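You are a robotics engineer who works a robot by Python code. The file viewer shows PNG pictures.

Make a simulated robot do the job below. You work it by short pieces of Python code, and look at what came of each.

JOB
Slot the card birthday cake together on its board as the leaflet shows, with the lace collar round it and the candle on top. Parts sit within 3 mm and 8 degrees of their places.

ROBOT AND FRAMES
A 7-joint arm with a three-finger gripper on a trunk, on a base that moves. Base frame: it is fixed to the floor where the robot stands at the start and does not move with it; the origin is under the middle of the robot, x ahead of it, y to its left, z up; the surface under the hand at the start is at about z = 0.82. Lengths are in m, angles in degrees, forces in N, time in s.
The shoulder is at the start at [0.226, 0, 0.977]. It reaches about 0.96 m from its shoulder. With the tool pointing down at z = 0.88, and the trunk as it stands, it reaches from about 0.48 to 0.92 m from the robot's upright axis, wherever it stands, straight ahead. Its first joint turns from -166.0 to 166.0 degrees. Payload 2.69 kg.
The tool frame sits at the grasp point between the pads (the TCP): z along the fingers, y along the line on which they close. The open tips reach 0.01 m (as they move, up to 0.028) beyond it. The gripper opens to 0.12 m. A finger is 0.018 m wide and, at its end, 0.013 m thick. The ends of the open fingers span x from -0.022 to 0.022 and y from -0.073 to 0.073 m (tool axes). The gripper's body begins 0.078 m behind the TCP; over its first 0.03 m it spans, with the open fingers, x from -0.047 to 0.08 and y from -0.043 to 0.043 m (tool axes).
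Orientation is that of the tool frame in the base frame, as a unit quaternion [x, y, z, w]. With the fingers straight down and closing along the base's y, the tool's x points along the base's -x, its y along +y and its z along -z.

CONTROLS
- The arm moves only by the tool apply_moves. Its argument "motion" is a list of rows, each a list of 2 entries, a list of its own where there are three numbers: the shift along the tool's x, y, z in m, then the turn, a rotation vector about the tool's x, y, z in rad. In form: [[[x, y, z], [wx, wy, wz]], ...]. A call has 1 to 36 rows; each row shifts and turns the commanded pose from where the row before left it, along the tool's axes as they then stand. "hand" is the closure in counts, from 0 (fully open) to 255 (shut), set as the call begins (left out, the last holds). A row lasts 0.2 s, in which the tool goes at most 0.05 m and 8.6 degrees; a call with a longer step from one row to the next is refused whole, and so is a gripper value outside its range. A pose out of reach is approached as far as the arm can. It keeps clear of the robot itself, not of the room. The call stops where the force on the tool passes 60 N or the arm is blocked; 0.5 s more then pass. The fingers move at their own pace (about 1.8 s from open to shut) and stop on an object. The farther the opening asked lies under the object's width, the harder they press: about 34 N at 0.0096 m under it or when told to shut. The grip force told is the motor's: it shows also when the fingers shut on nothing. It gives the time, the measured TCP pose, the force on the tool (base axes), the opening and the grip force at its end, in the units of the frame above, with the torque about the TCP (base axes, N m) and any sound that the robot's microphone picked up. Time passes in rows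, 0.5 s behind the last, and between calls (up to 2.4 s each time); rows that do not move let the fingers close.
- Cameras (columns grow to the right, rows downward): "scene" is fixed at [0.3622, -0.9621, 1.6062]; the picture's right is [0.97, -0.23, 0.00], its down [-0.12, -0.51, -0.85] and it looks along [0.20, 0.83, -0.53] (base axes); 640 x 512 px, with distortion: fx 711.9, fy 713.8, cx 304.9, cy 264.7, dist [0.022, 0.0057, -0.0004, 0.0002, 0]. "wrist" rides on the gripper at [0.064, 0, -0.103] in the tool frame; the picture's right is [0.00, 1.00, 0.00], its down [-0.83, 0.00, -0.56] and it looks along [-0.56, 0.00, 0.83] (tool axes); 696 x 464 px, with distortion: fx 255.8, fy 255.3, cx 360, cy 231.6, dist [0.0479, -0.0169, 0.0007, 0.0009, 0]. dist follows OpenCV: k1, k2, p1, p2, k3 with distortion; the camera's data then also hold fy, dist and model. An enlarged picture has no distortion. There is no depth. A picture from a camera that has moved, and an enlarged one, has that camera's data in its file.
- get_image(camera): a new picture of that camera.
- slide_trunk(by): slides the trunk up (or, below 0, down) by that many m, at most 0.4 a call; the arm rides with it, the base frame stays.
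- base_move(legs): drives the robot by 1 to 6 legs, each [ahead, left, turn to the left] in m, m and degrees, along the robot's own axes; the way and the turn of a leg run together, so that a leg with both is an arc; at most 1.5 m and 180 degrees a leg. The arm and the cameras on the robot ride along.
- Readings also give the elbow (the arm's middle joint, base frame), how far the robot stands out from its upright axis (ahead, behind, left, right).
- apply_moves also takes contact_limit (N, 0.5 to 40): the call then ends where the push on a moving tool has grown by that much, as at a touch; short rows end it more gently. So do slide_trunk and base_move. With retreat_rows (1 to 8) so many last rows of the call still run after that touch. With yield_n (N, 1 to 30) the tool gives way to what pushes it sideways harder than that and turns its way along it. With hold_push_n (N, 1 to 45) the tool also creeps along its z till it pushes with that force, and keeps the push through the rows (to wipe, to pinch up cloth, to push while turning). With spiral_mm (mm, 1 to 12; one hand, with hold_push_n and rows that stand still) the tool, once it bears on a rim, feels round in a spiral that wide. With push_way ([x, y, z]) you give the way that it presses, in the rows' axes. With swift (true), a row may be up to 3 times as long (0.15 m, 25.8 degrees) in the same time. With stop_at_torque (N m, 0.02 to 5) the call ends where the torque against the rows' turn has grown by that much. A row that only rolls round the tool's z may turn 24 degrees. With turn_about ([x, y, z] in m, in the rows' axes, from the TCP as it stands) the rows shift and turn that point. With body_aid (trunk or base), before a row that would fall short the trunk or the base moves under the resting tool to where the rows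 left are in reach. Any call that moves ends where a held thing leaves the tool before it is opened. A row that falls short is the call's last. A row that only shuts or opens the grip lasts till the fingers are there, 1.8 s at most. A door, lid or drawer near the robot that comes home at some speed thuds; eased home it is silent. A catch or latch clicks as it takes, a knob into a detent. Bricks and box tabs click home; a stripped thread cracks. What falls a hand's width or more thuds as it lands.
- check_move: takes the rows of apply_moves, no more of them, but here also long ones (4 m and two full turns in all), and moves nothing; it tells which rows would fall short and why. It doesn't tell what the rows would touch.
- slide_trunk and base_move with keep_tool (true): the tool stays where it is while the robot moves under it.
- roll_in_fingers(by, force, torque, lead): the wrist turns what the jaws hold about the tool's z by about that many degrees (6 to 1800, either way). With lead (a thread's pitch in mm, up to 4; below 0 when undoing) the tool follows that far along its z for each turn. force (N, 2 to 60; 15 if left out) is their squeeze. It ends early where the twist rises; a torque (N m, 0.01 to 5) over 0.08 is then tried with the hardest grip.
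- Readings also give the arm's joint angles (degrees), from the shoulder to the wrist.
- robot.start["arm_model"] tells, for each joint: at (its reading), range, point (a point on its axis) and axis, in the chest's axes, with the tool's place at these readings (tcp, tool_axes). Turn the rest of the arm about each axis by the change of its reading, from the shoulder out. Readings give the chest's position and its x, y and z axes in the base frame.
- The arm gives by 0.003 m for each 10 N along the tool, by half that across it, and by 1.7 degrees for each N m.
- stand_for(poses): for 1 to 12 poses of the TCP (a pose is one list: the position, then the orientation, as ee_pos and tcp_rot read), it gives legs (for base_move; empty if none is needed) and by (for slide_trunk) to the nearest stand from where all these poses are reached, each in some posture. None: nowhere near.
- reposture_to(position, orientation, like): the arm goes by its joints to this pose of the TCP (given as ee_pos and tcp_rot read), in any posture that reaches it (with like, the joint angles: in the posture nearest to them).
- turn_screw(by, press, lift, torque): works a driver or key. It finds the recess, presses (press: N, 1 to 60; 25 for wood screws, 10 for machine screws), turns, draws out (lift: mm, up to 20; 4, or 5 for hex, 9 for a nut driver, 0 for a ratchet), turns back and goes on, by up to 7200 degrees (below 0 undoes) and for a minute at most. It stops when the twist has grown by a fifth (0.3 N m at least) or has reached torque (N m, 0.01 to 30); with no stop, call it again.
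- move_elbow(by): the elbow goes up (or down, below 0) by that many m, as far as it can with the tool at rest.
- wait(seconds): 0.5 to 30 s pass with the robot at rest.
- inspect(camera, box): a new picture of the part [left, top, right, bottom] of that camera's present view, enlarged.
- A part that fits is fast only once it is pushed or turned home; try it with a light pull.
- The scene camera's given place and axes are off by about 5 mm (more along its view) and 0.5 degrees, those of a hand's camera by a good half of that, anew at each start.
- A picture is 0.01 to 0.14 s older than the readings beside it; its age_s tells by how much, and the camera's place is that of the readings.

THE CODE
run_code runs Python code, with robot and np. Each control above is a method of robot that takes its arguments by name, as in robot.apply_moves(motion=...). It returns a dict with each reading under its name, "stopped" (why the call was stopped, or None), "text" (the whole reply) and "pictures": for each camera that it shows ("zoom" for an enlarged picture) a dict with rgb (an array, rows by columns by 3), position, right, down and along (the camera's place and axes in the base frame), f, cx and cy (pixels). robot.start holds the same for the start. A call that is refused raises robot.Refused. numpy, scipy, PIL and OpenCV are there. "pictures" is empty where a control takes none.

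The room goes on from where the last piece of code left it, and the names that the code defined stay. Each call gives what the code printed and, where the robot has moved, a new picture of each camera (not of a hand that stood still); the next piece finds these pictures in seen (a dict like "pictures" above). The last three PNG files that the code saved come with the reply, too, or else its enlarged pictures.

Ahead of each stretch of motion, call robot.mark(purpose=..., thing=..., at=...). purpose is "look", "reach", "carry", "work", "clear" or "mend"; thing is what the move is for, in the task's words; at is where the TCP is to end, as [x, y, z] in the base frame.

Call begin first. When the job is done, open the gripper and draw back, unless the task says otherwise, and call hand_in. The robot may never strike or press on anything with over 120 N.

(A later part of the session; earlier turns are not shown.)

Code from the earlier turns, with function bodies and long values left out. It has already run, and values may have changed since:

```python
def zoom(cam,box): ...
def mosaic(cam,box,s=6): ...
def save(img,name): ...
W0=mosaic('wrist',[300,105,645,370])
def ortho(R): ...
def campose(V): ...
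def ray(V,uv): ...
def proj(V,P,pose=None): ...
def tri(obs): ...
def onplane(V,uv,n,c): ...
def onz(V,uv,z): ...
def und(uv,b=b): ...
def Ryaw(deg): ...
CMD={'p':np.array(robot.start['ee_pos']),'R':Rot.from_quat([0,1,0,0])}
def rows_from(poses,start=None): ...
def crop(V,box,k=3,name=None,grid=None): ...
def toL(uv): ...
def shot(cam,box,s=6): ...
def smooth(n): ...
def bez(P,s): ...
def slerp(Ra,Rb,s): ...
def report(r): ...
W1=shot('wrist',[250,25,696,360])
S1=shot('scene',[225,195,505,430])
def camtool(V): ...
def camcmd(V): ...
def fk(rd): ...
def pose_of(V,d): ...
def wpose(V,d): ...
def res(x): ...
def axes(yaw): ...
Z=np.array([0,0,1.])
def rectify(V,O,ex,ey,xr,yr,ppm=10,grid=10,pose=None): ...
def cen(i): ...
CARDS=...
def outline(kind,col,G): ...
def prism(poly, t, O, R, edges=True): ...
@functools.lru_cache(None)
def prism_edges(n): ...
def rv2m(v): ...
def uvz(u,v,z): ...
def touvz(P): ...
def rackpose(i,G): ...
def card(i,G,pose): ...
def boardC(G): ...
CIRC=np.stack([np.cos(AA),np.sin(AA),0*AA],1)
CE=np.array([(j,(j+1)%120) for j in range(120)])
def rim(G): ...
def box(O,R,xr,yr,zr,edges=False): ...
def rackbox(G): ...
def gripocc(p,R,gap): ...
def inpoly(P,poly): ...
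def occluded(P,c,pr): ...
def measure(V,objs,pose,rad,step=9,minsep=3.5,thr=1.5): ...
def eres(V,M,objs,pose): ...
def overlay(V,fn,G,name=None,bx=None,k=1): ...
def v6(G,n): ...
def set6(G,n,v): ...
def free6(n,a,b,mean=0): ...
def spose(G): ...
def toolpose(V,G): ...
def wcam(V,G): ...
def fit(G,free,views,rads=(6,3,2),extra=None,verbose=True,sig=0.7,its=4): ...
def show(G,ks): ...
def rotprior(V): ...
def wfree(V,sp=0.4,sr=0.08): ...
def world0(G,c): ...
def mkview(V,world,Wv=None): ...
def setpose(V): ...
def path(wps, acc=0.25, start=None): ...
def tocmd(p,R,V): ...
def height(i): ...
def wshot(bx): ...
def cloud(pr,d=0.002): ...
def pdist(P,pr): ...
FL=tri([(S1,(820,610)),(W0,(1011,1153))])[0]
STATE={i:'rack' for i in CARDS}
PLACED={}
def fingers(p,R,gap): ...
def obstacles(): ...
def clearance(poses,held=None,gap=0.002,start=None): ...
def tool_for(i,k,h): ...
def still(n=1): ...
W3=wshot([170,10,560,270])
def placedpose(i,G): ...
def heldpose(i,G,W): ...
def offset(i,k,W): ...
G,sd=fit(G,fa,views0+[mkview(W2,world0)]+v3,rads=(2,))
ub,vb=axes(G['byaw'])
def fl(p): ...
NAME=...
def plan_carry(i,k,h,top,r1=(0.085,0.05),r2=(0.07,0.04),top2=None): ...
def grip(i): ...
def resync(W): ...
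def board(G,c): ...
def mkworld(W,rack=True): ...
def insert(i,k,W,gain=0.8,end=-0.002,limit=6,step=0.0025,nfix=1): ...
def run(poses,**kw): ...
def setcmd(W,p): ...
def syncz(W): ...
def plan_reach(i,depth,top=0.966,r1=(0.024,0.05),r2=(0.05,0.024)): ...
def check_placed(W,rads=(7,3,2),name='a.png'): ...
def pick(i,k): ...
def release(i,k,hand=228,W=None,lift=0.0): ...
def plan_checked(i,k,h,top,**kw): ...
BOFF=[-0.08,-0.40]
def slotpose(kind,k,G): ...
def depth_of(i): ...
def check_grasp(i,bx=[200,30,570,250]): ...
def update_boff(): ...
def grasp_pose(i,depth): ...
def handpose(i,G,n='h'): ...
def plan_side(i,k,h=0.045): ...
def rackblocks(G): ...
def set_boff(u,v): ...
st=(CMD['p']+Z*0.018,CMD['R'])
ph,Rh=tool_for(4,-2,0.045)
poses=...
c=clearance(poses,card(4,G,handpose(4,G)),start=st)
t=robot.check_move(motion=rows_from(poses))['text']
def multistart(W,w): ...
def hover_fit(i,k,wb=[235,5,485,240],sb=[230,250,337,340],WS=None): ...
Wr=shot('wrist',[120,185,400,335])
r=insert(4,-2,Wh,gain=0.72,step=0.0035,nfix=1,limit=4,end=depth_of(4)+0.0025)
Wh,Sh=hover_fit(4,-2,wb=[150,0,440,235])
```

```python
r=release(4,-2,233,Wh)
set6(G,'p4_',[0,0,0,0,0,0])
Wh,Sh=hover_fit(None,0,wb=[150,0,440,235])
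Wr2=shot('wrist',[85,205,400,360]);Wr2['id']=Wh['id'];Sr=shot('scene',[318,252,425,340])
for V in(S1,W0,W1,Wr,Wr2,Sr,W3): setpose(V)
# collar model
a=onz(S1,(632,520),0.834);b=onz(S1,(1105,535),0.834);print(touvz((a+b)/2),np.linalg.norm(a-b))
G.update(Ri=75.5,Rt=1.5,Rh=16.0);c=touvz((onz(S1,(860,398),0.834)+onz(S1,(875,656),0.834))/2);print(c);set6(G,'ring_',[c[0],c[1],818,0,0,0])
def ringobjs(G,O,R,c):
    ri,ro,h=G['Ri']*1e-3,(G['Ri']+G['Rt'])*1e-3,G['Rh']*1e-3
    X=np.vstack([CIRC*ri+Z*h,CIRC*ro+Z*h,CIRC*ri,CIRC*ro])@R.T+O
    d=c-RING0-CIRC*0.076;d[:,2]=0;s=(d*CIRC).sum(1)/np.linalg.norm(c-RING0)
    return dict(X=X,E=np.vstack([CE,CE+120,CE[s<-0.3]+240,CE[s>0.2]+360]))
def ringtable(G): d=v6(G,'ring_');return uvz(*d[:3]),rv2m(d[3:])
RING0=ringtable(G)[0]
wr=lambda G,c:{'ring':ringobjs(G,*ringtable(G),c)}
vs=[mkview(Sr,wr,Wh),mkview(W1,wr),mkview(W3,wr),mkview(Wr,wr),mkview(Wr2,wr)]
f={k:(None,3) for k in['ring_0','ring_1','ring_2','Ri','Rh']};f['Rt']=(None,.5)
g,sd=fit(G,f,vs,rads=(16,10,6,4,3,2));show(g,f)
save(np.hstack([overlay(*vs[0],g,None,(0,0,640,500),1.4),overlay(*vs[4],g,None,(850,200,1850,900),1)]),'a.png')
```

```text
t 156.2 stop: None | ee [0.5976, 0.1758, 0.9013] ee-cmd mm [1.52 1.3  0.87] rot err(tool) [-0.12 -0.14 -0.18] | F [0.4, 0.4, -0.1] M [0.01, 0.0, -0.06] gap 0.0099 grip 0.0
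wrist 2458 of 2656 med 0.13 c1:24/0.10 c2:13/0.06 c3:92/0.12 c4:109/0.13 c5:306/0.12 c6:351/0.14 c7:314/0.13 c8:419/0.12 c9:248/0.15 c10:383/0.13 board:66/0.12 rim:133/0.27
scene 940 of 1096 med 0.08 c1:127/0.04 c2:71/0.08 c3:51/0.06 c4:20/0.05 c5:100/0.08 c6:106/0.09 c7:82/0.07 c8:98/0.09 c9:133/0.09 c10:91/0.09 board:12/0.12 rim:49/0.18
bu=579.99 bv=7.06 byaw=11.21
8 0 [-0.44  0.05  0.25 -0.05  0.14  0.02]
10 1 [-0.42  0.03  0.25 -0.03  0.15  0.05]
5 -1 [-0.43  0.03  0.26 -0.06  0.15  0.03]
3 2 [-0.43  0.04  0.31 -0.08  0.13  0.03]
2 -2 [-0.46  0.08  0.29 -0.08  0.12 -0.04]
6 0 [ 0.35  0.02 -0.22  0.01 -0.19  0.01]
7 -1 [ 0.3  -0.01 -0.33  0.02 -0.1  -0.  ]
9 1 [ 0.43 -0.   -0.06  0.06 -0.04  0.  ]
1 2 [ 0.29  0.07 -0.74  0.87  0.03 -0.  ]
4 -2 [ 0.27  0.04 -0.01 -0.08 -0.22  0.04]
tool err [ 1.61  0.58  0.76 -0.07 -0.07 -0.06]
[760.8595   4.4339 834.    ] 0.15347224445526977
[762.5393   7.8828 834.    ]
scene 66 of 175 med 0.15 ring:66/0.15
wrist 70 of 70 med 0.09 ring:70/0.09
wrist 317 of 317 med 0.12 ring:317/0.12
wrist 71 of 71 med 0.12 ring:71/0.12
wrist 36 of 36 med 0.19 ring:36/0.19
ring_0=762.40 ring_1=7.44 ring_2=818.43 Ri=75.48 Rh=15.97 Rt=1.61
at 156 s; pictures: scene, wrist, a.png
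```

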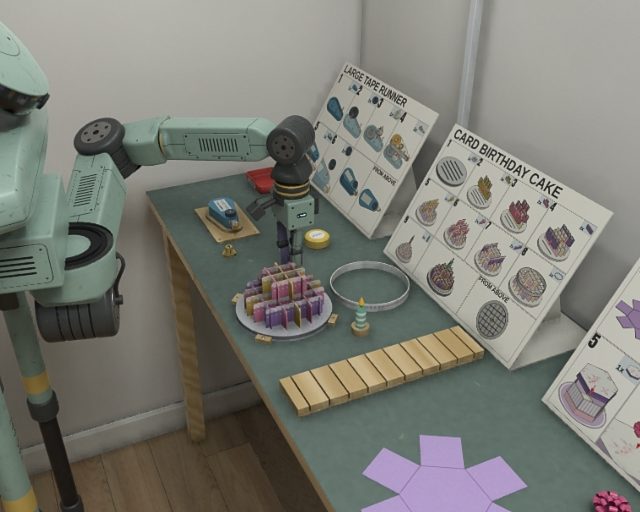

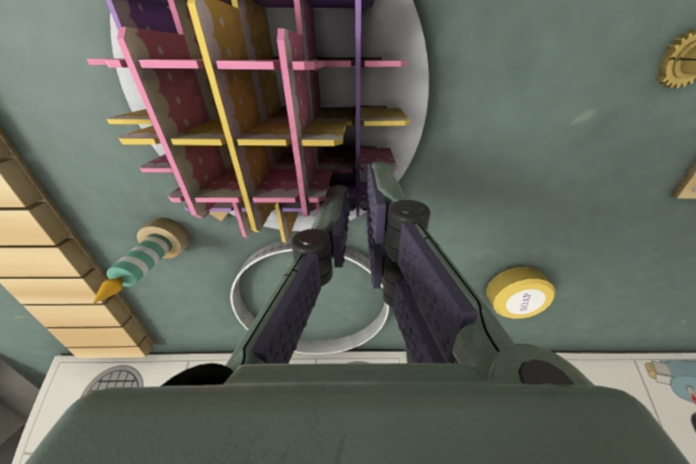

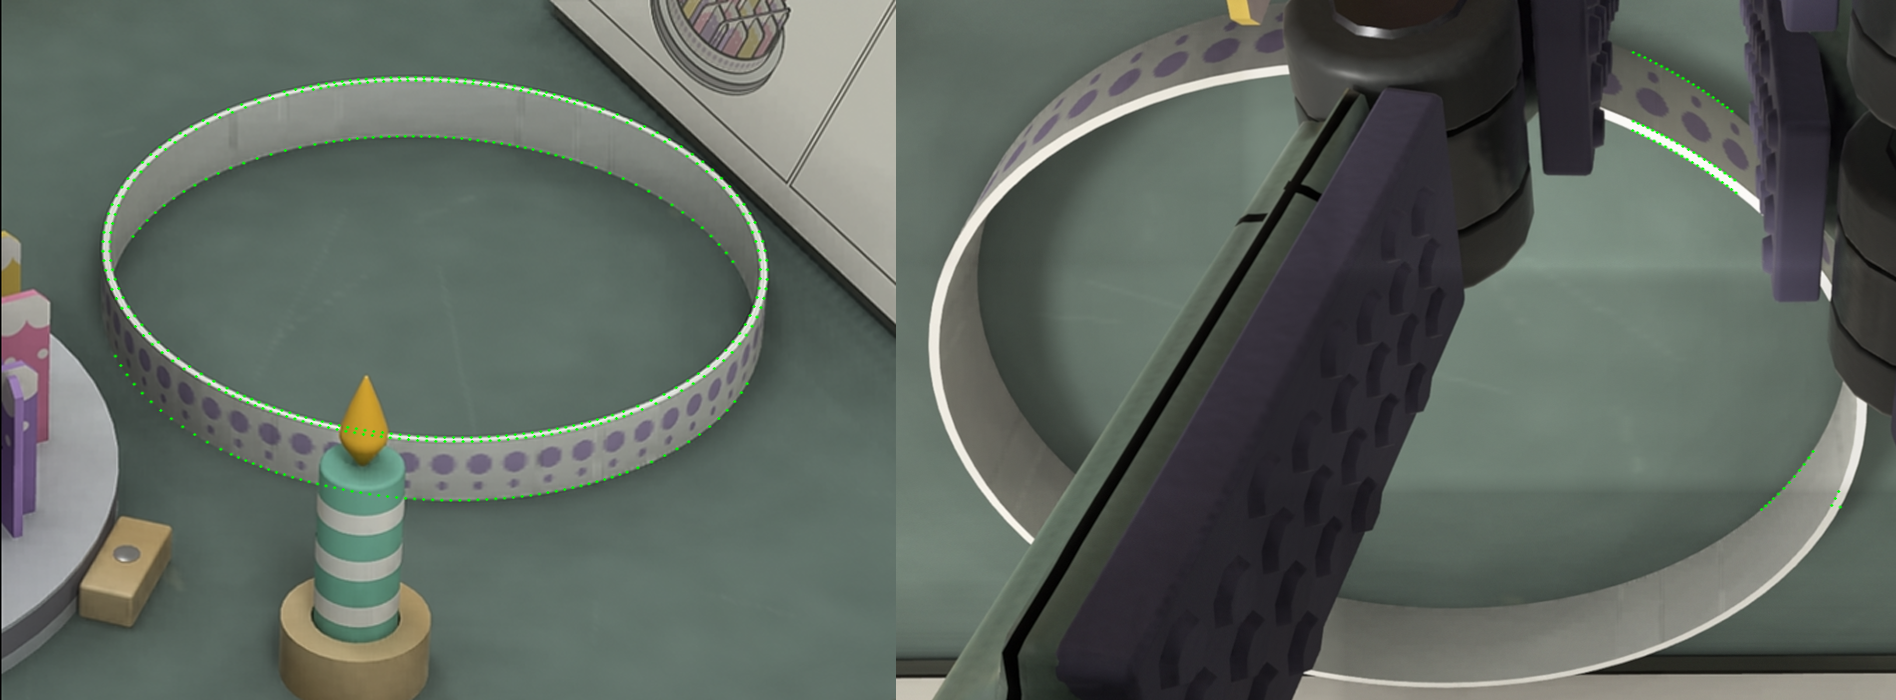

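```python
for k in f: G[k]=g[k]
RO=ringtable(G)[0];Rg=Ryaw(G['byaw']);ub,vb=axes(G['byaw'])
pg=RO+vb*0.0759+Z*(0.016-0.008+0.028);p0=CMD['p']
poses=path([(p0+Z*0.014+ub*0.012+vb*0.006,Rg,(0.012,0.012),0.06),(pg+Z*0.045,None,(0.07,0.028),0.17),(pg,None,0,0.05)],acc=0.2)
c=clearance(poses[1:],None,0.0109,start=poses[1]);print(len(poses),c);assert min(c.values())>3
t=robot.check_move(motion=rows_from(poses))['text'];print(t);assert 'every row' in t
robot.mark(purpose='reach',thing='lace collar',at=fl(pg));r=run(poses);assert r['stopped'] is None
Wg=wshot([60,10,400,260]);Sg=shot('scene',[318,235,425,322])
vs=[mkview(Wg,wr)];g,sd=fit(G,wfree(Wg,1,.05),vs,rads=(20,10,6,4,3));G.update(g);p,R=toolpose(Wg,G);print(v6(G,Wg['id']),(RO-p)@R*1e3)
save(np.hstack([overlay(*vs[0],G,None,None,0.348)[:520],Sg['rgb'][:520]]),'a.png')
```

```text
12 {'c3': 11.7, 'c4': 11.7, 'c7': 9.9, 'c10': 11.7}
every row is in reach
t 159.1 stop: None | ee [0.7326, 0.2309, 0.8563] ee-cmd mm [ 1.19 -0.24  1.87] rot err(tool) [-0.22 -0.14 -0.16] | F [-0.1, -0.3, -0.2] M [-0.01, -0.01, -0.02] gap 0.0099 grip 0.0
wrist 492 of 763 med 1.26 ring:492/1.26
[-0.5771 -0.2625  1.7696 -0.7721 -0.5338 -0.1095] [ -0.1246 -76.2575  36.7488]
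at 159 s; pictures: scene, wrist, a.png
```

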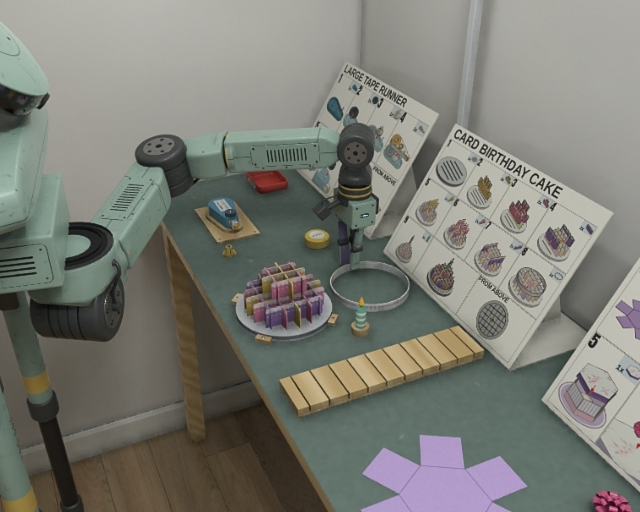

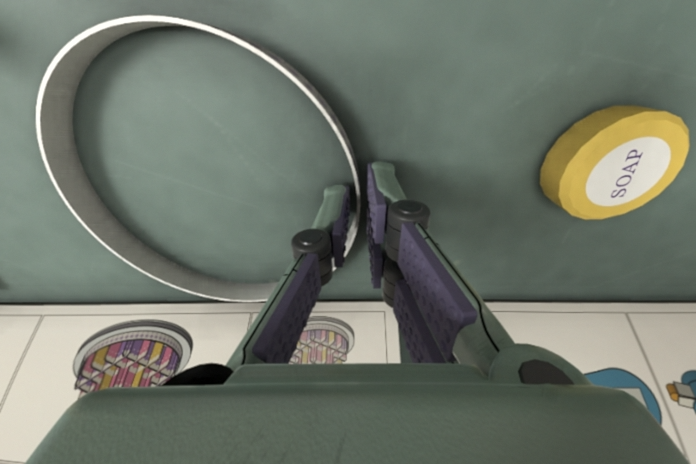

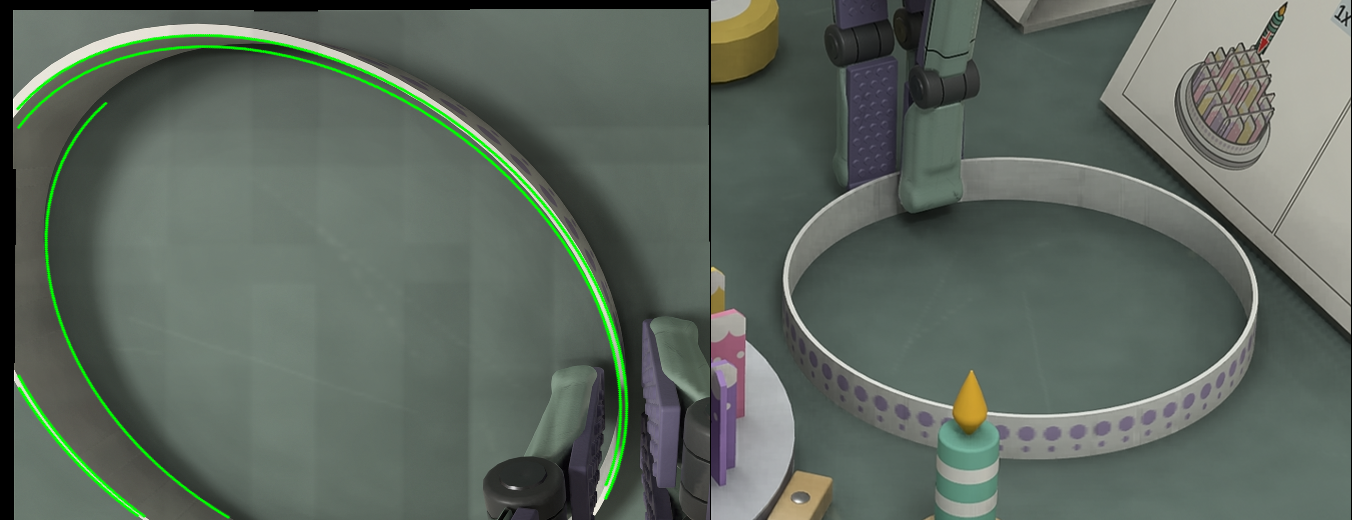

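```python
multistart(Wg,wr);p,R=toolpose(Wg,G);o=(RO-p)@R*1e3;print(v6(G,Wg['id']),o,np.median(np.abs(Wg['M']['r'])))
r=run(still(1),hand=255);assert r['finger_gap']>0.001
robot.mark(purpose='carry',thing='lace collar',at=fl(boardC(G)+vb*0.0759+Z*0.070))
p0=CMD['p'].copy();r=run([(p0+Z*d*1e-3,CMD['R']) for d in(1.5,7,15,22,25)]);assert r['stopped'] is None
set6(G,'hr_',[0,-75.95,o[2],0,0,0])
RB=Ryaw(G['byaw']).as_matrix().T
def ringheld(G,W):
    p,R=toolpose(W,G);d=v6(G,'hr_');return p+R@d[:3]*1e-3,R@rv2m(d[3:])@RB
Wl=wshot([25,5,400,310]);Sl=shot('scene',[318,230,425,317])
wl=lambda G,c:{'ring':ringobjs(G,*ringheld(G,Wl),c)}
vs=[mkview(Wl,wl)];g,sd=fit(G,free6('hr_',3,3,None),vs,rads=(20,10,6,4,3));print(v6(g,'hr_'))
save(np.hstack([overlay(*vs[0],g,None,None,0.286)[:520],Sl['rgb'][:520]]),'a.png')
```

```text
[ 1.096   0.3743  0.0206 -0.1352 -0.0388 -0.1177] [  1.3285 -76.1364  35.8402] 1.0997505836368386
t 159.8 stop: None | ee [0.7326, 0.2308, 0.8562] ee-cmd mm [ 1.19 -0.34  1.77] rot err(tool) [-0.22 -0.14 -0.16] | F [-0.5, 0.6, -1.2] M [0.0, 0.01, -0.02] gap 0.0015 grip 28.7
t 161.1 stop: None | ee [0.7334, 0.232, 0.8819] ee-cmd mm [1.99 0.86 2.47] rot err(tool) [-0.22 -0.14 -0.16] | F [0.3, -0.5, 0.1] M [0.0, 0.03, 0.02] gap 0.0015 grip 29.8
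wrist 1006 of 1006 med 0.26 ring:1006/0.26
[ -0.3345 -75.7293  35.6595  -0.0658   0.0974   0.0951]
at 161 s; pictures: scene, wrist, a.png
```

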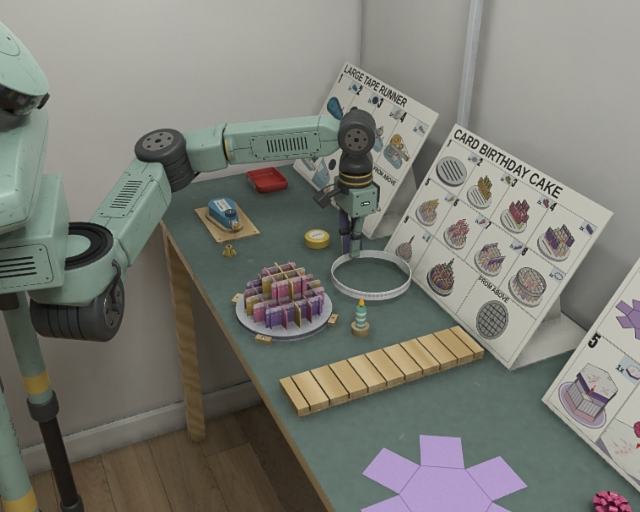

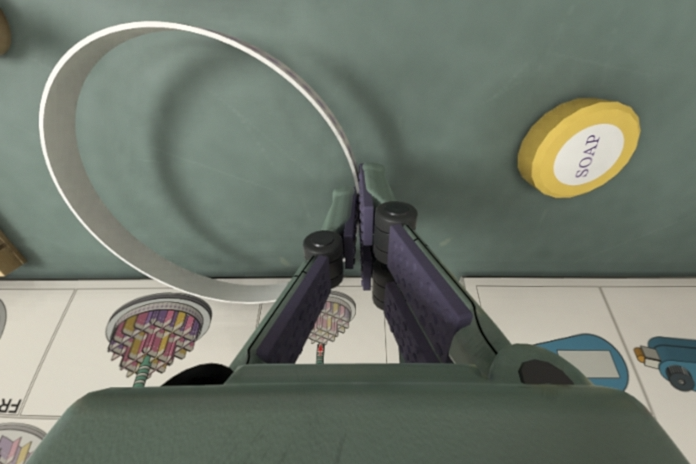

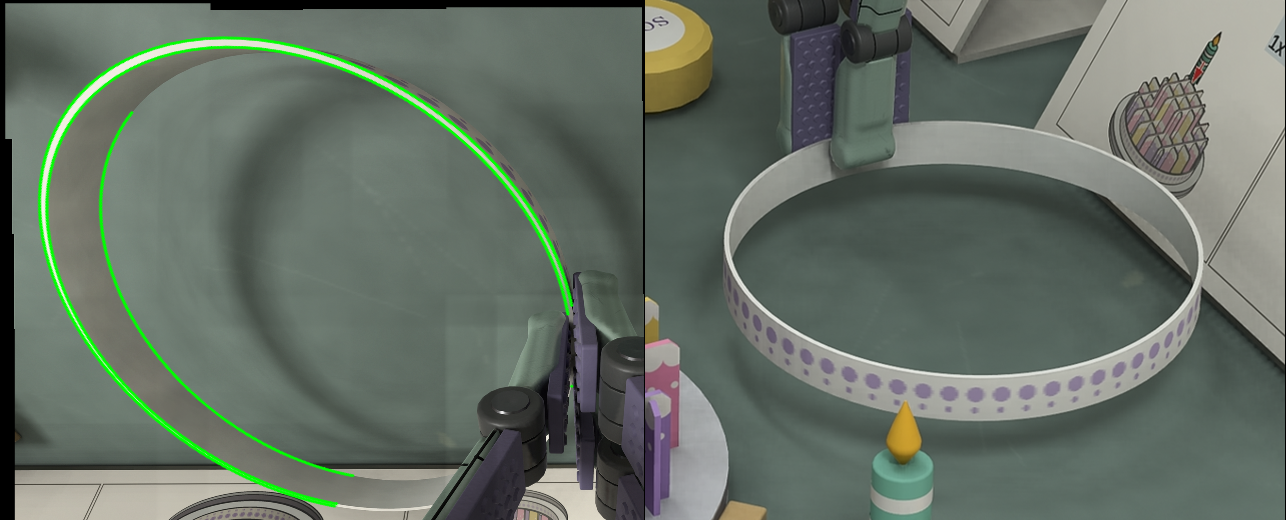

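```python
set6(G,'hr_',v6(g,'hr_'));G['hr_5']=0.0
CAKE=boardC(G)+uvz(0.3,-0.3,0)
def tool_ring(h):
    R=Ryaw(G['byaw']);return CAKE+Z*h-R.apply(v6(G,'hr_')[:3]*1e-3),R
bias=np.array([0.8,0.3,0.3])*1e-3
ph,Rh=tool_ring(0.045);ph=ph-bias;p0=CMD['p']
poses=path([(np.r_[p0[:2],0.957],None,(0.055,0.035),0.1),(np.r_[ph[:2],0.957],Rh,(0.022,0.025),0.16),(ph+Z*0.008,None,0.001,0.06),(ph,None,0,0.03)],acc=0.2)
pts=np.vstack([CIRC*0.0755,CIRC*0.077])+v6(G,'hr_')[:3]*1e-3
c=clearance(poses,pts);print(len(poses),c);assert min(c.values())>4
t=robot.check_move(motion=rows_from(poses))['text'];print(t);assert 'every row' in t
r=run(poses+poses[-1:]);assert r['stopped'] is None
RING0=CAKE+Z*0.045
def ring_fit(held=True,WS=None):
    W,S=WS or(wshot([25,5,400,290]),shot('scene',[230,250,337,340]));w0=mkworld(W,False);multistart(W,w0)
    def w(G,c):
        o=w0(G,c);o['ring']=ringobjs(G,*(ringheld(G,W) if held else ringtable(G)),c);return o
    vs=[mkview(W,w),mkview(S,w,W)];f=wfree(W,2,.3);f.update(free6('hr_' if held else 'ring_',1,1,None));f.update(bu=(None,.15),bv=(None,.15),byaw=(None,.15))
    for j in PLACED: f.update(free6('p%d_'%j,.1,.1,None));f['p%d_3'%j]=(None,.5)
    g,sd=fit(G,f,vs,rads=(5,3,2),its=2);G.update(g);O,R=ringheld(G,W) if held else ringtable(G)
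    print('tool err',v6(G,W['id']).round(2),'in hand',v6(G,'hr_').round(2),'ring vs cake uvz',touvz(O-CAKE).round(2),'tilt',np.degrees(touvz(R[:,2])[:2]/1e3).round(2))
    a=overlay(*vs[0],G,None,None,0.4);b=crop(S,(0,0,642,540),a.shape[0]/540);h=min(len(a),len(b));save(np.hstack([a[:h],b[:h]]),'a.png');return W,S
Wh,Sh=ring_fit()
```

```text
17 {'c1': 5.5, 'c2': 6.2, 'c3': 5.8, 'c4': 5.5, 'c5': 6.5, 'c6': 5.7, 'c7': 5.7, 'c8': 6.4, 'c9': 5.7, 'c10': 6.1}
every row is in reach
t 164.8 stop: None | ee [0.553, 0.1944, 0.9121] ee-cmd mm [1.13 0.15 1.37] rot err(tool) [-0.22 -0.14 -0.16] | F [0.4, 0.1, -0.1] M [0.0, -0.04, 0.01] gap 0.0015 grip 29.5
wrist 4018 of 4193 med 0.15 c1:58/0.16 c2:325/0.13 c4:169/0.15 c5:436/0.13 c6:450/0.11 c7:353/0.15 c8:409/0.14 c9:439/0.09 c10:184/0.14 board:67/0.10 rim:180/0.28 ring:948/0.23
scene 970 of 1277 med 0.15 c1:94/0.16 c2:69/0.14 c3:51/0.08 c4:20/0.07 c5:97/0.16 c6:102/0.12 c7:81/0.06 c8:97/0.21 c9:128/0.13 c10:88/0.14 board:12/0.25 rim:49/0.13 ring:82/1.02
tool err [ 0.9   0.95  0.98 -0.16 -0.03 -0.09] in hand [ -0.33 -75.63  35.75  -0.24   0.13  -0.07] ring vs cake uvz [ 0.36  0.81 45.38] tilt [ 0.11 -0.39]
at 165 s; pictures: scene, wrist, a.png
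```

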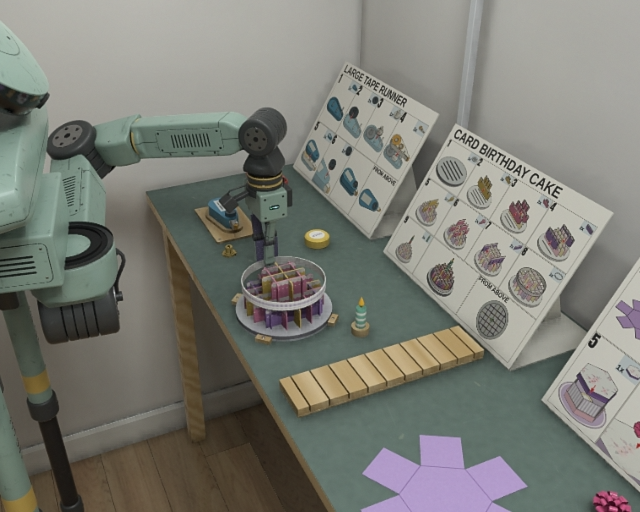

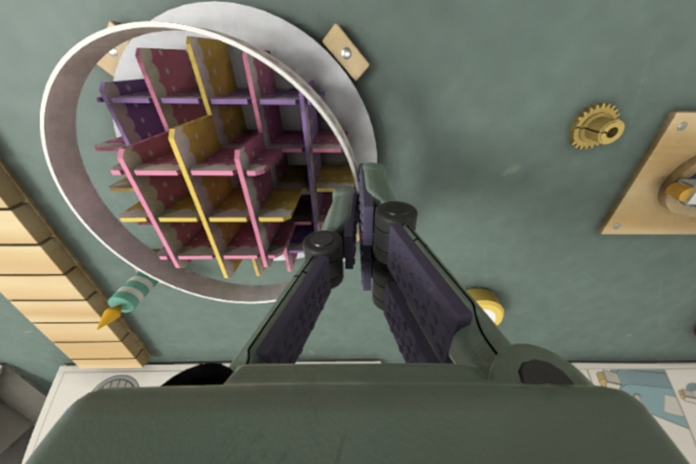

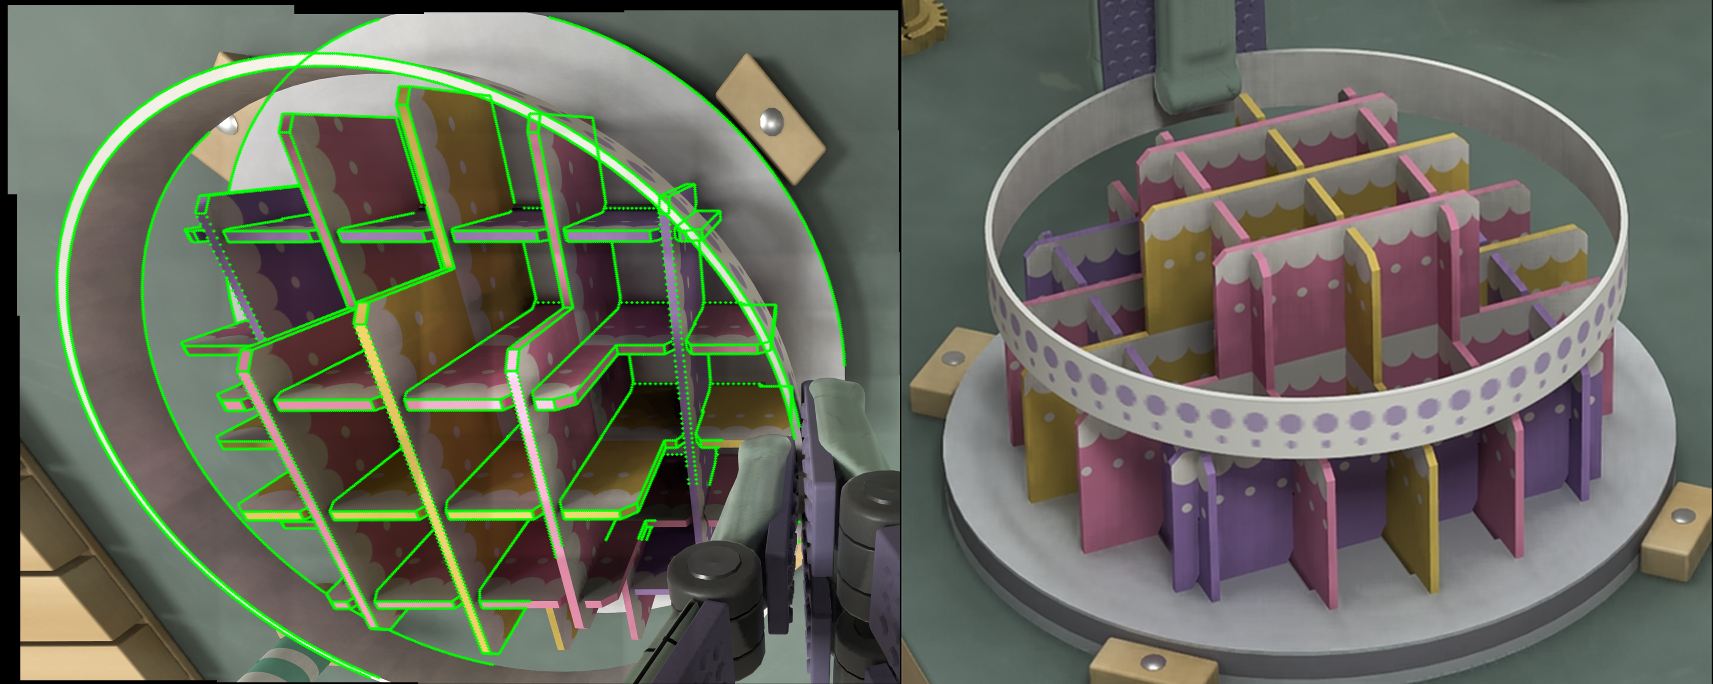

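```python
O,R=ringheld(G,Wh);e=O-CAKE;e[2]=0;p0=CMD['p'].copy()
r=run([(p0-0.7*e*min(1,j/2)-Z*0.0115*j/5,CMD['R']) for j in range(1,6)],contact_limit=3)
Wh,Sh=ring_fit()
```

```text
t 166.3 stop: None | ee [0.554, 0.1945, 0.9008] ee-cmd mm [2.27 0.85 1.57] rot err(tool) [-0.11 -0.01 -0.16] | F [0.7, -0.4, -0.1] M [0.0, 0.03, 0.01] gap 0.0015 grip 29.8
wrist 3944 of 4139 med 0.14 c1:57/0.09 c2:351/0.10 c4:157/0.14 c5:478/0.14 c6:457/0.10 c7:378/0.14 c8:412/0.15 c9:428/0.09 c10:161/0.12 board:51/0.14 rim:154/0.29 ring:860/0.23
scene 1001 of 1258 med 0.11 c1:123/0.06 c2:68/0.09 c3:51/0.12 c4:20/0.05 c5:97/0.12 c6:106/0.09 c7:83/0.08 c8:94/0.15 c9:132/0.11 c10:90/0.12 board:12/0.32 rim:49/0.22 ring:76/0.15
tool err [ 1.89  0.74  0.27 -0.13 -0.   -0.07] in hand [ -0.33 -75.68  35.86  -0.22   0.11  -0.07] ring vs cake uvz [ 1.   -0.21 33.1 ] tilt [ 0.11 -0.36]
at 166 s; pictures: scene, wrist, a.png
```

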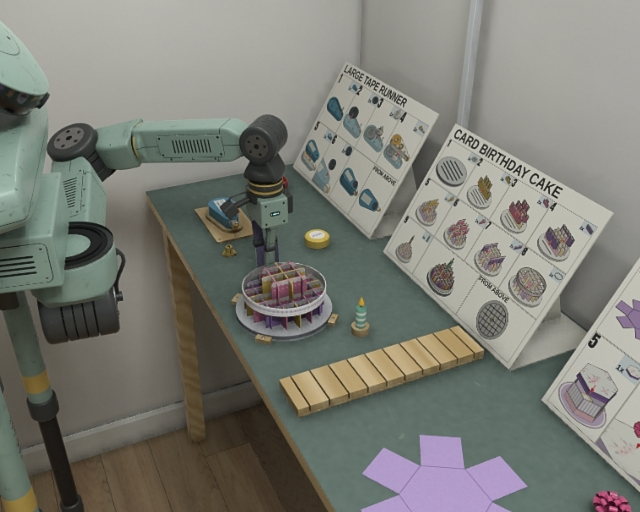

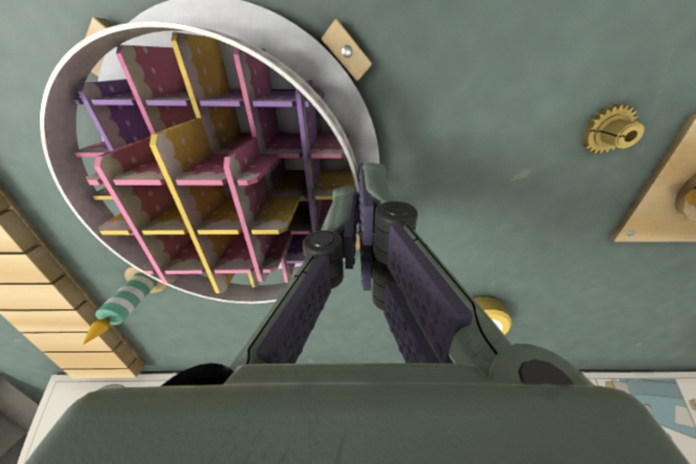

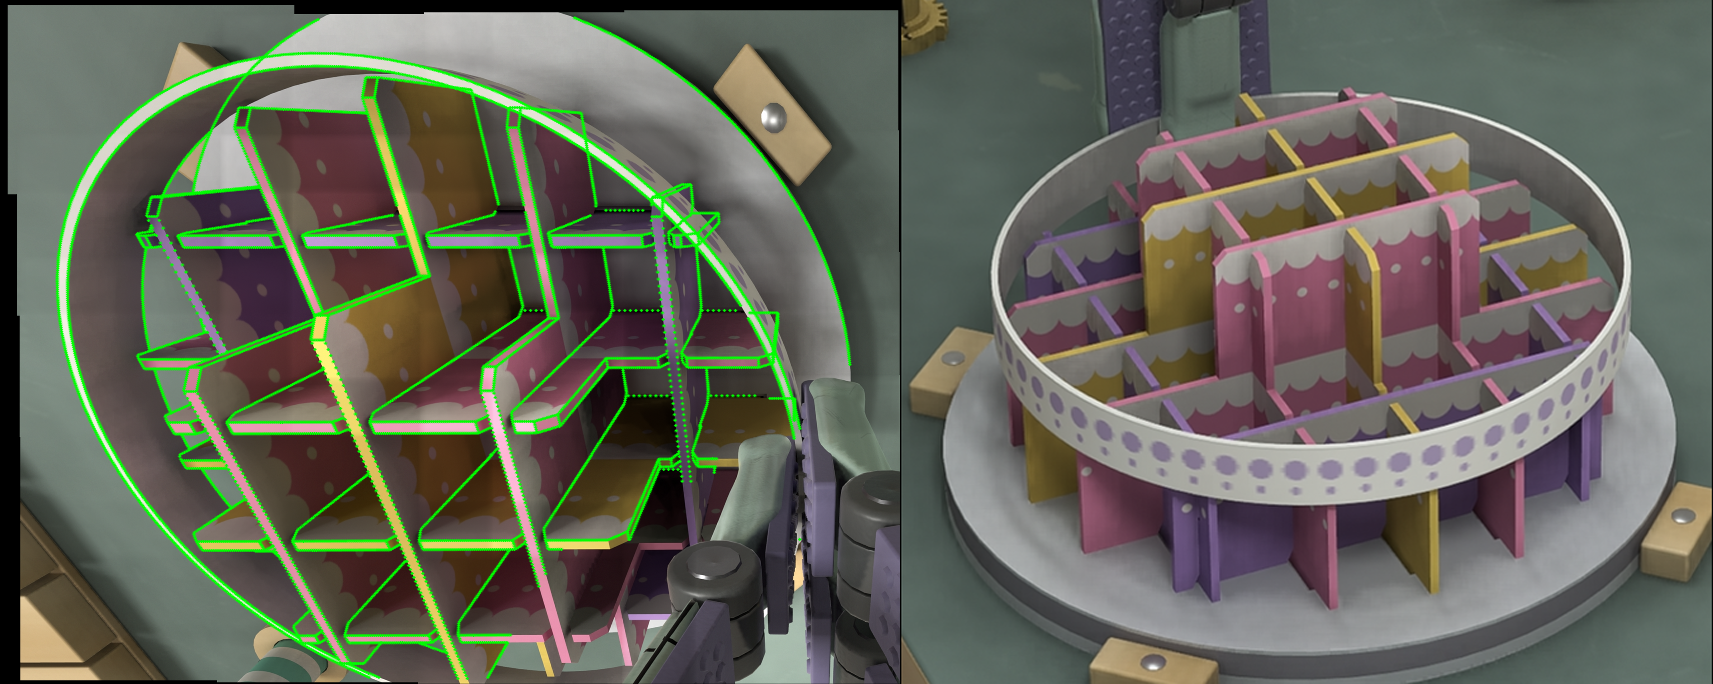

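```python
robot.mark(purpose='clear',thing='lace collar',at=fl(CMD['p']))
r=run(still(1),hand=208);print(r['text'])
set6(G,'ring_',np.r_[touvz(CAKE)+[0.7,0,0],0,0,0]);RING0=CAKE
Wh,Sh=ring_fit(False)
for j in PLACED: print(j,PLACED[j],v6(G,'p%d_'%j).round(2))
```

```text
t 167.0 stop: None | ee [0.5538, 0.194, 0.9009] ee-cmd mm [2.07 0.35 1.67] rot err(tool) [-0.11 -0.01 -0.16] | F [0.2, -0.5, 0.4] M [-0.03, 0.01, 0.02] gap 0.0221 grip 0.1
time_s: 167.0
ee_pos: [0.5538, 0.194, 0.9009]
tcp_rot: [-0.099, 0.995, 0.001, 0.0]
contact_force: [0.2, -0.5, 0.4]
mean force: [0.1, 0.1, 0.15]
moment: [-0.03, 0.01, 0.02]
finger_gap: 0.0221
grasp_force: 0.1
joint angles: [-94.3, 103.3, 71.3, 121.8, 68.8, 98.4, 137.5]
elbow: [0.2332, 0.3485, 1.0703]
joints allow a turn about the tool's z of: [40.0, -50.0]
trunk travel left (down, up): [-0.554, 0.059]
robot x, y, heading: [0.0019, -0.0015, 0.3]
stands out: [0.603, 0.306, 0.423, 0.306]
chest position: [0.1257, 0.0007, 0.9772]
chest axes: [[1.0, 0.0, 0.0], [0.0, 1.0, 0.0], [0.0, 0.0, 1.0]]
wrist 3317 of 3655 med 0.14 c1:58/0.07 c2:355/0.13 c4:140/0.15 c5:480/0.16 c6:446/0.10 c7:385/0.12 c8:353/0.13 c9:430/0.09 c10:184/0.17 board:46/0.08 rim:212/0.27 ring:228/0.71
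scene 987 of 1198 med 0.1 c1:126/0.05 c2:66/0.06 c3:50/0.08 c4:20/0.05 c5:99/0.09 c6:106/0.08 c7:83/0.06 c8:96/0.11 c9:132/0.10 c10:90/0.10 board:10/0.64 rim:49/0.18 ring:60/0.82
tool err [ 1.68  0.3   0.4  -0.16 -0.02 -0.07] in hand [ -0.33 -75.68  35.86  -0.22   0.11  -0.07] ring vs cake uvz [ 0.5  -0.29 -1.01] tilt [ 1.33 -0.13]
8 0 [-0.4   0.08  0.21 -0.02  0.09  0.02]
10 1 [-0.41  0.04  0.24 -0.02  0.12  0.06]
5 -1 [-0.43  0.05  0.2   0.02  0.09  0.01]
3 2 [-0.42  0.03  0.27 -0.02  0.11  0.05]
2 -2 [-0.44  0.06  0.28 -0.    0.06 -0.03]
6 0 [ 0.36  0.   -0.18 -0.01 -0.25 -0.01]
7 -1 [ 0.32  0.   -0.3  -0.   -0.17 -0.03]
9 1 [ 0.4   0.01 -0.04  0.05 -0.06 -0.02]
1 2 [ 0.25  0.04 -0.76  0.86 -0.01 -0.01]
4 -2 [ 0.27  0.02 -0.06  0.01 -0.27  0.01]
at 167 s; pictures: scene, wrist, a.png
```

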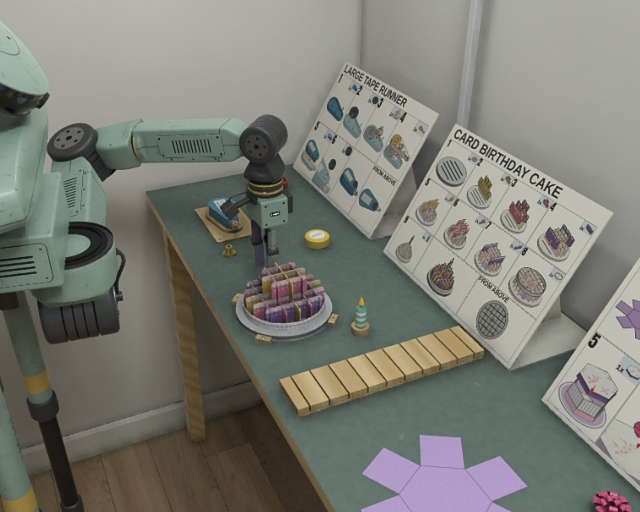

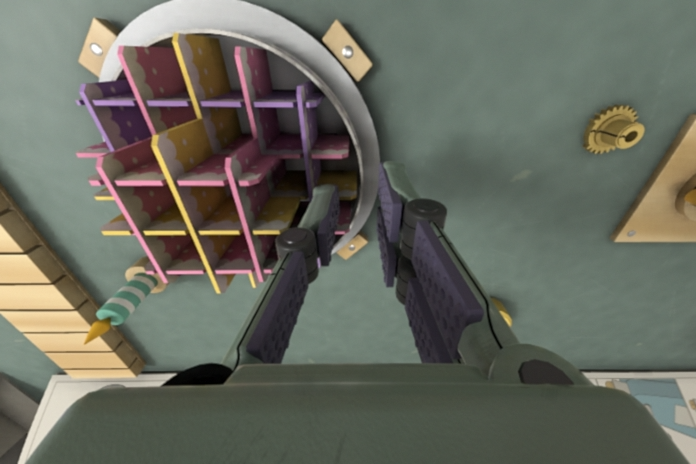

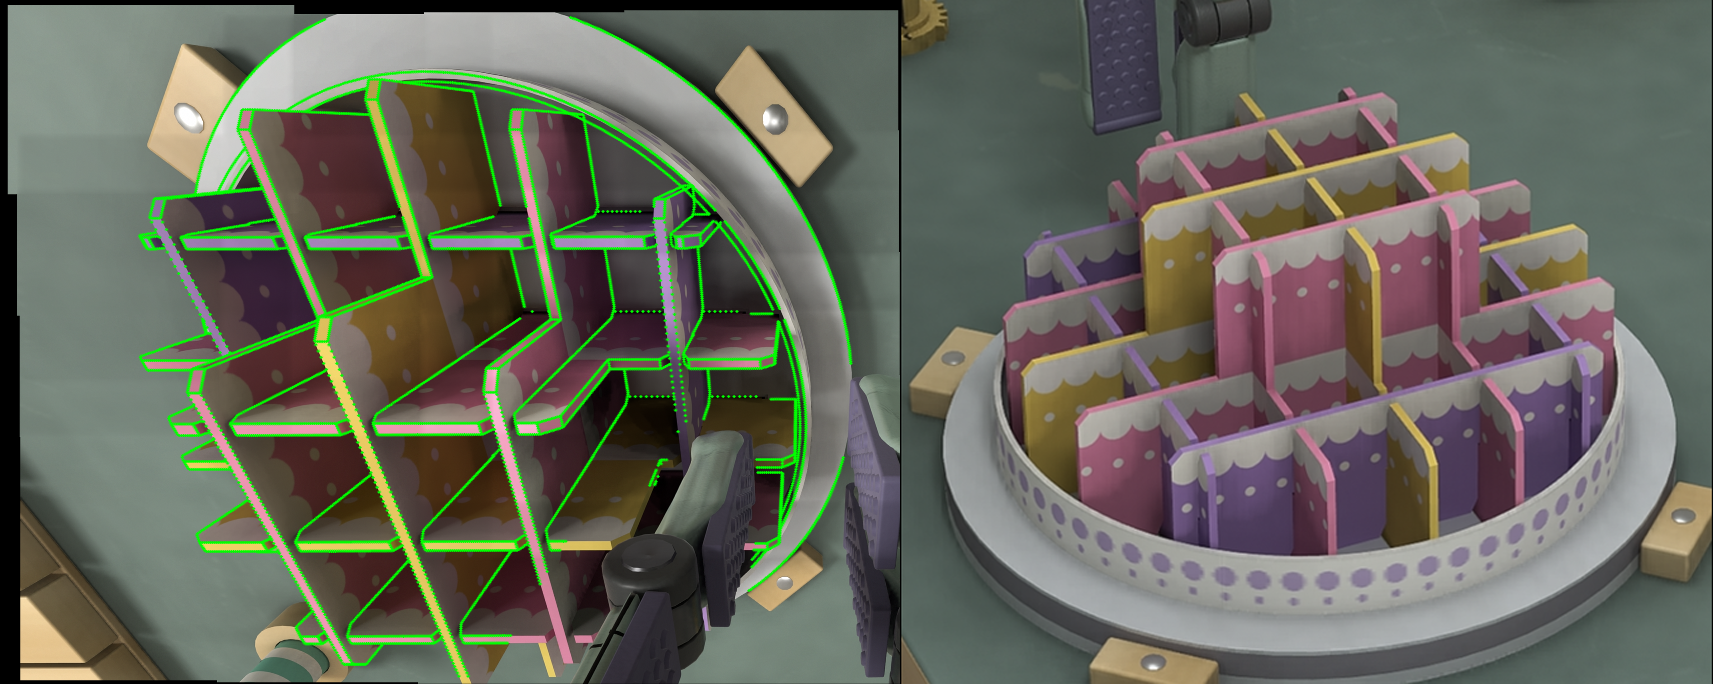

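```python
def ring_multi(W,S):
    w0=mkworld(W,False)
    def w(G,c):
        o={k:(dict(v,E=np.zeros((0,2),int))) for k,v in w0(G,c).items()};o['ring']=ringobjs(G,*ringtable(G),c);return o
    out=[]
    for du in(-1,0,1):
        for dv in(-1,0,1):
            g=dict(G);set6(g,'ring_',np.r_[touvz(CAKE)+[du,dv,0],0,0,0]);vs=[mkview(W,w),mkview(S,w,W)]
            g,sd=fit(g,{'ring_0':(None,1),'ring_1':(None,1)},vs,rads=(5,3),verbose=False,its=2);g,sd=fit(g,free6('ring_',.5,.3,None),vs,rads=(3,2),verbose=False,its=2)
            out.append((sum(int((np.abs(V['M']['r'])<0.7).sum()) for V in(W,S)),v6(g,'ring_')))
    out.sort(key=lambda a:-a[0]);set6(G,'ring_',out[0][1]);print([a[0] for a in out],'collar vs board',(out[0][1]-np.r_[touvz(boardC(G)),0,0,0]).round(2))
ring_multi(Wh,Sh)
for V in(S1,W0,Wr,Wr2,Sr): setpose(V)
print(proj(Wr2,FL),proj(Wr,FL),proj(Sr,FL))
ims=[]
for V in(Sr,W0,Wr,Wr2):
    d=FL-V['p'];d[2]=0;d/=np.linalg.norm(d);ex=np.cross(d,Z);print(touvz(ex)/1e3)
    ims.append(rectify(V,np.r_[FL[:2],0.8184],ex,Z,(-22,22),(-12,82),10,5))
save(np.hstack(ims),'a.png')
```

```text
[408, 407, 227, 177, 141, 130, 121, 104, 72] collar vs board [ 0.71  0.91  0.1  -0.1  -0.14  0.04]
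[ 97.7874 582.1003] [105.9689 471.0154] [262.6947 267.3007]
[ 0.8678 -0.4968  0.    ]
[ 0.3045 -0.9525  0.    ]
[-0.7943 -0.6075  0.    ]
[-0.7882 -0.6154  0.    ]
at 167 s; pictures: a.png
```

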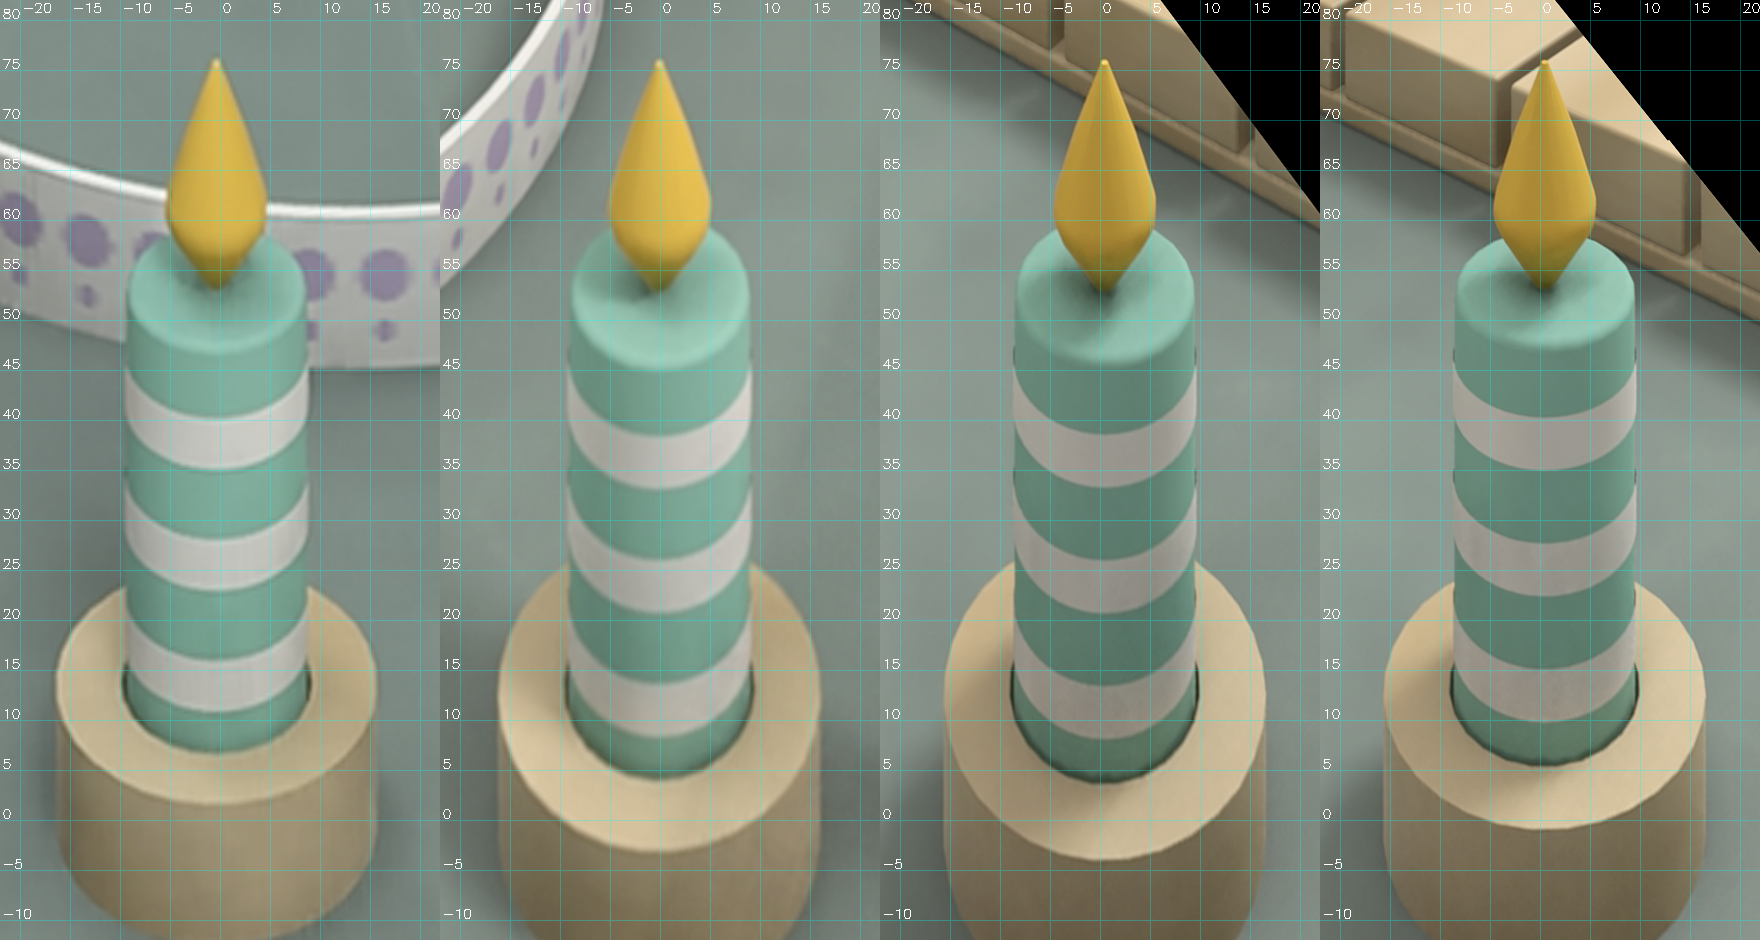

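```python
CA=uvz(680.17,-107.55,818.4);Rg=Ryaw(G['byaw'])
pg=CA+Z*0.050-vb*0.0004-np.array([0.8,0.3,0.0])*1e-3;p0=CMD['p']
poses=path([(np.r_[p0[:2],0.955],None,(0.04,0.025),0.09),(np.r_[pg[:2],0.957],Rg,(0.05,0.032),0.18),(pg,None,0,0.06)],acc=0.2)
c=clearance(poses[1:],None,0.028,start=poses[1]);print(len(poses),c);assert min(c.values())>1
t=robot.check_move(motion=rows_from(poses))['text'];print(t);assert 'every row' in t
robot.mark(purpose='reach',thing='candle',at=fl(pg));r=run(poses,hand=193);assert r['stopped'] is None
Wg=wshot([300,100,420,330]);Sg=shot('scene',[305,262,412,349])
def candleobj(O,R,c,foot=False):
    d=(c-O)@R;d[2]=0;D=np.linalg.norm(d);d/=D;X=[];E=[];r=0.009;a0=np.arctan2(d[1],d[0]);al=np.arccos(r/D)
    for h in(17,22,29,34,41,46):
        n=len(X);X+=[[r*np.cos(a),r*np.sin(a),h*1e-3] for a in a0+np.linspace(-1,1,9)*al*0.7];E+=[(n+j,n+j+1) for j in range(8)]
    for s in(-1,1):
        n=len(X);X+=[[r*np.cos(a0+s*al),r*np.sin(a0+s*al),h] for h in(0.016,0.05)];E+=[(n,n+1)]
    return dict(X=np.array(X)@R.T+O,E=np.array(E))
wc=lambda G,c:{'candle':candleobj(CA,np.eye(3),c)}
multistart(Wg,wc);p,R=toolpose(Wg,G);print(v6(G,Wg['id']),(CA+Z*0.035-p)@R*1e3,np.median(np.abs(Wg['M']['r'])))
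save(np.hstack([overlay(*mkview(Wg,wc),G,None,(0,150,720,1000),1),crop(Sg,(100,0,540,522),850/522)[:850]]),'a.png')
```

```text
20 {'c4': 15.4, 'c5': 18.8, 'c7': 19.8, 'c8': 5.1, 'c10': 18.9, 'candle': 2.1}
every row is in reach
t 171.3 stop: None | ee [0.6882, 0.0272, 0.8696] ee-cmd mm [0.86 0.08 1.2 ] rot err(tool) [-0.23 -0.02 -0.08] | F [0.6, -0.4, -0.2] M [0.0, 0.02, -0.01] gap 0.0286 grip 0.1
[ 1.9814  0.424  -2.2758 -0.1988  0.1416 -0.0563] [ 1.1504  0.4665 12.7288] 1.8852105850328158
at 171 s; pictures: scene, wrist, a.png
```

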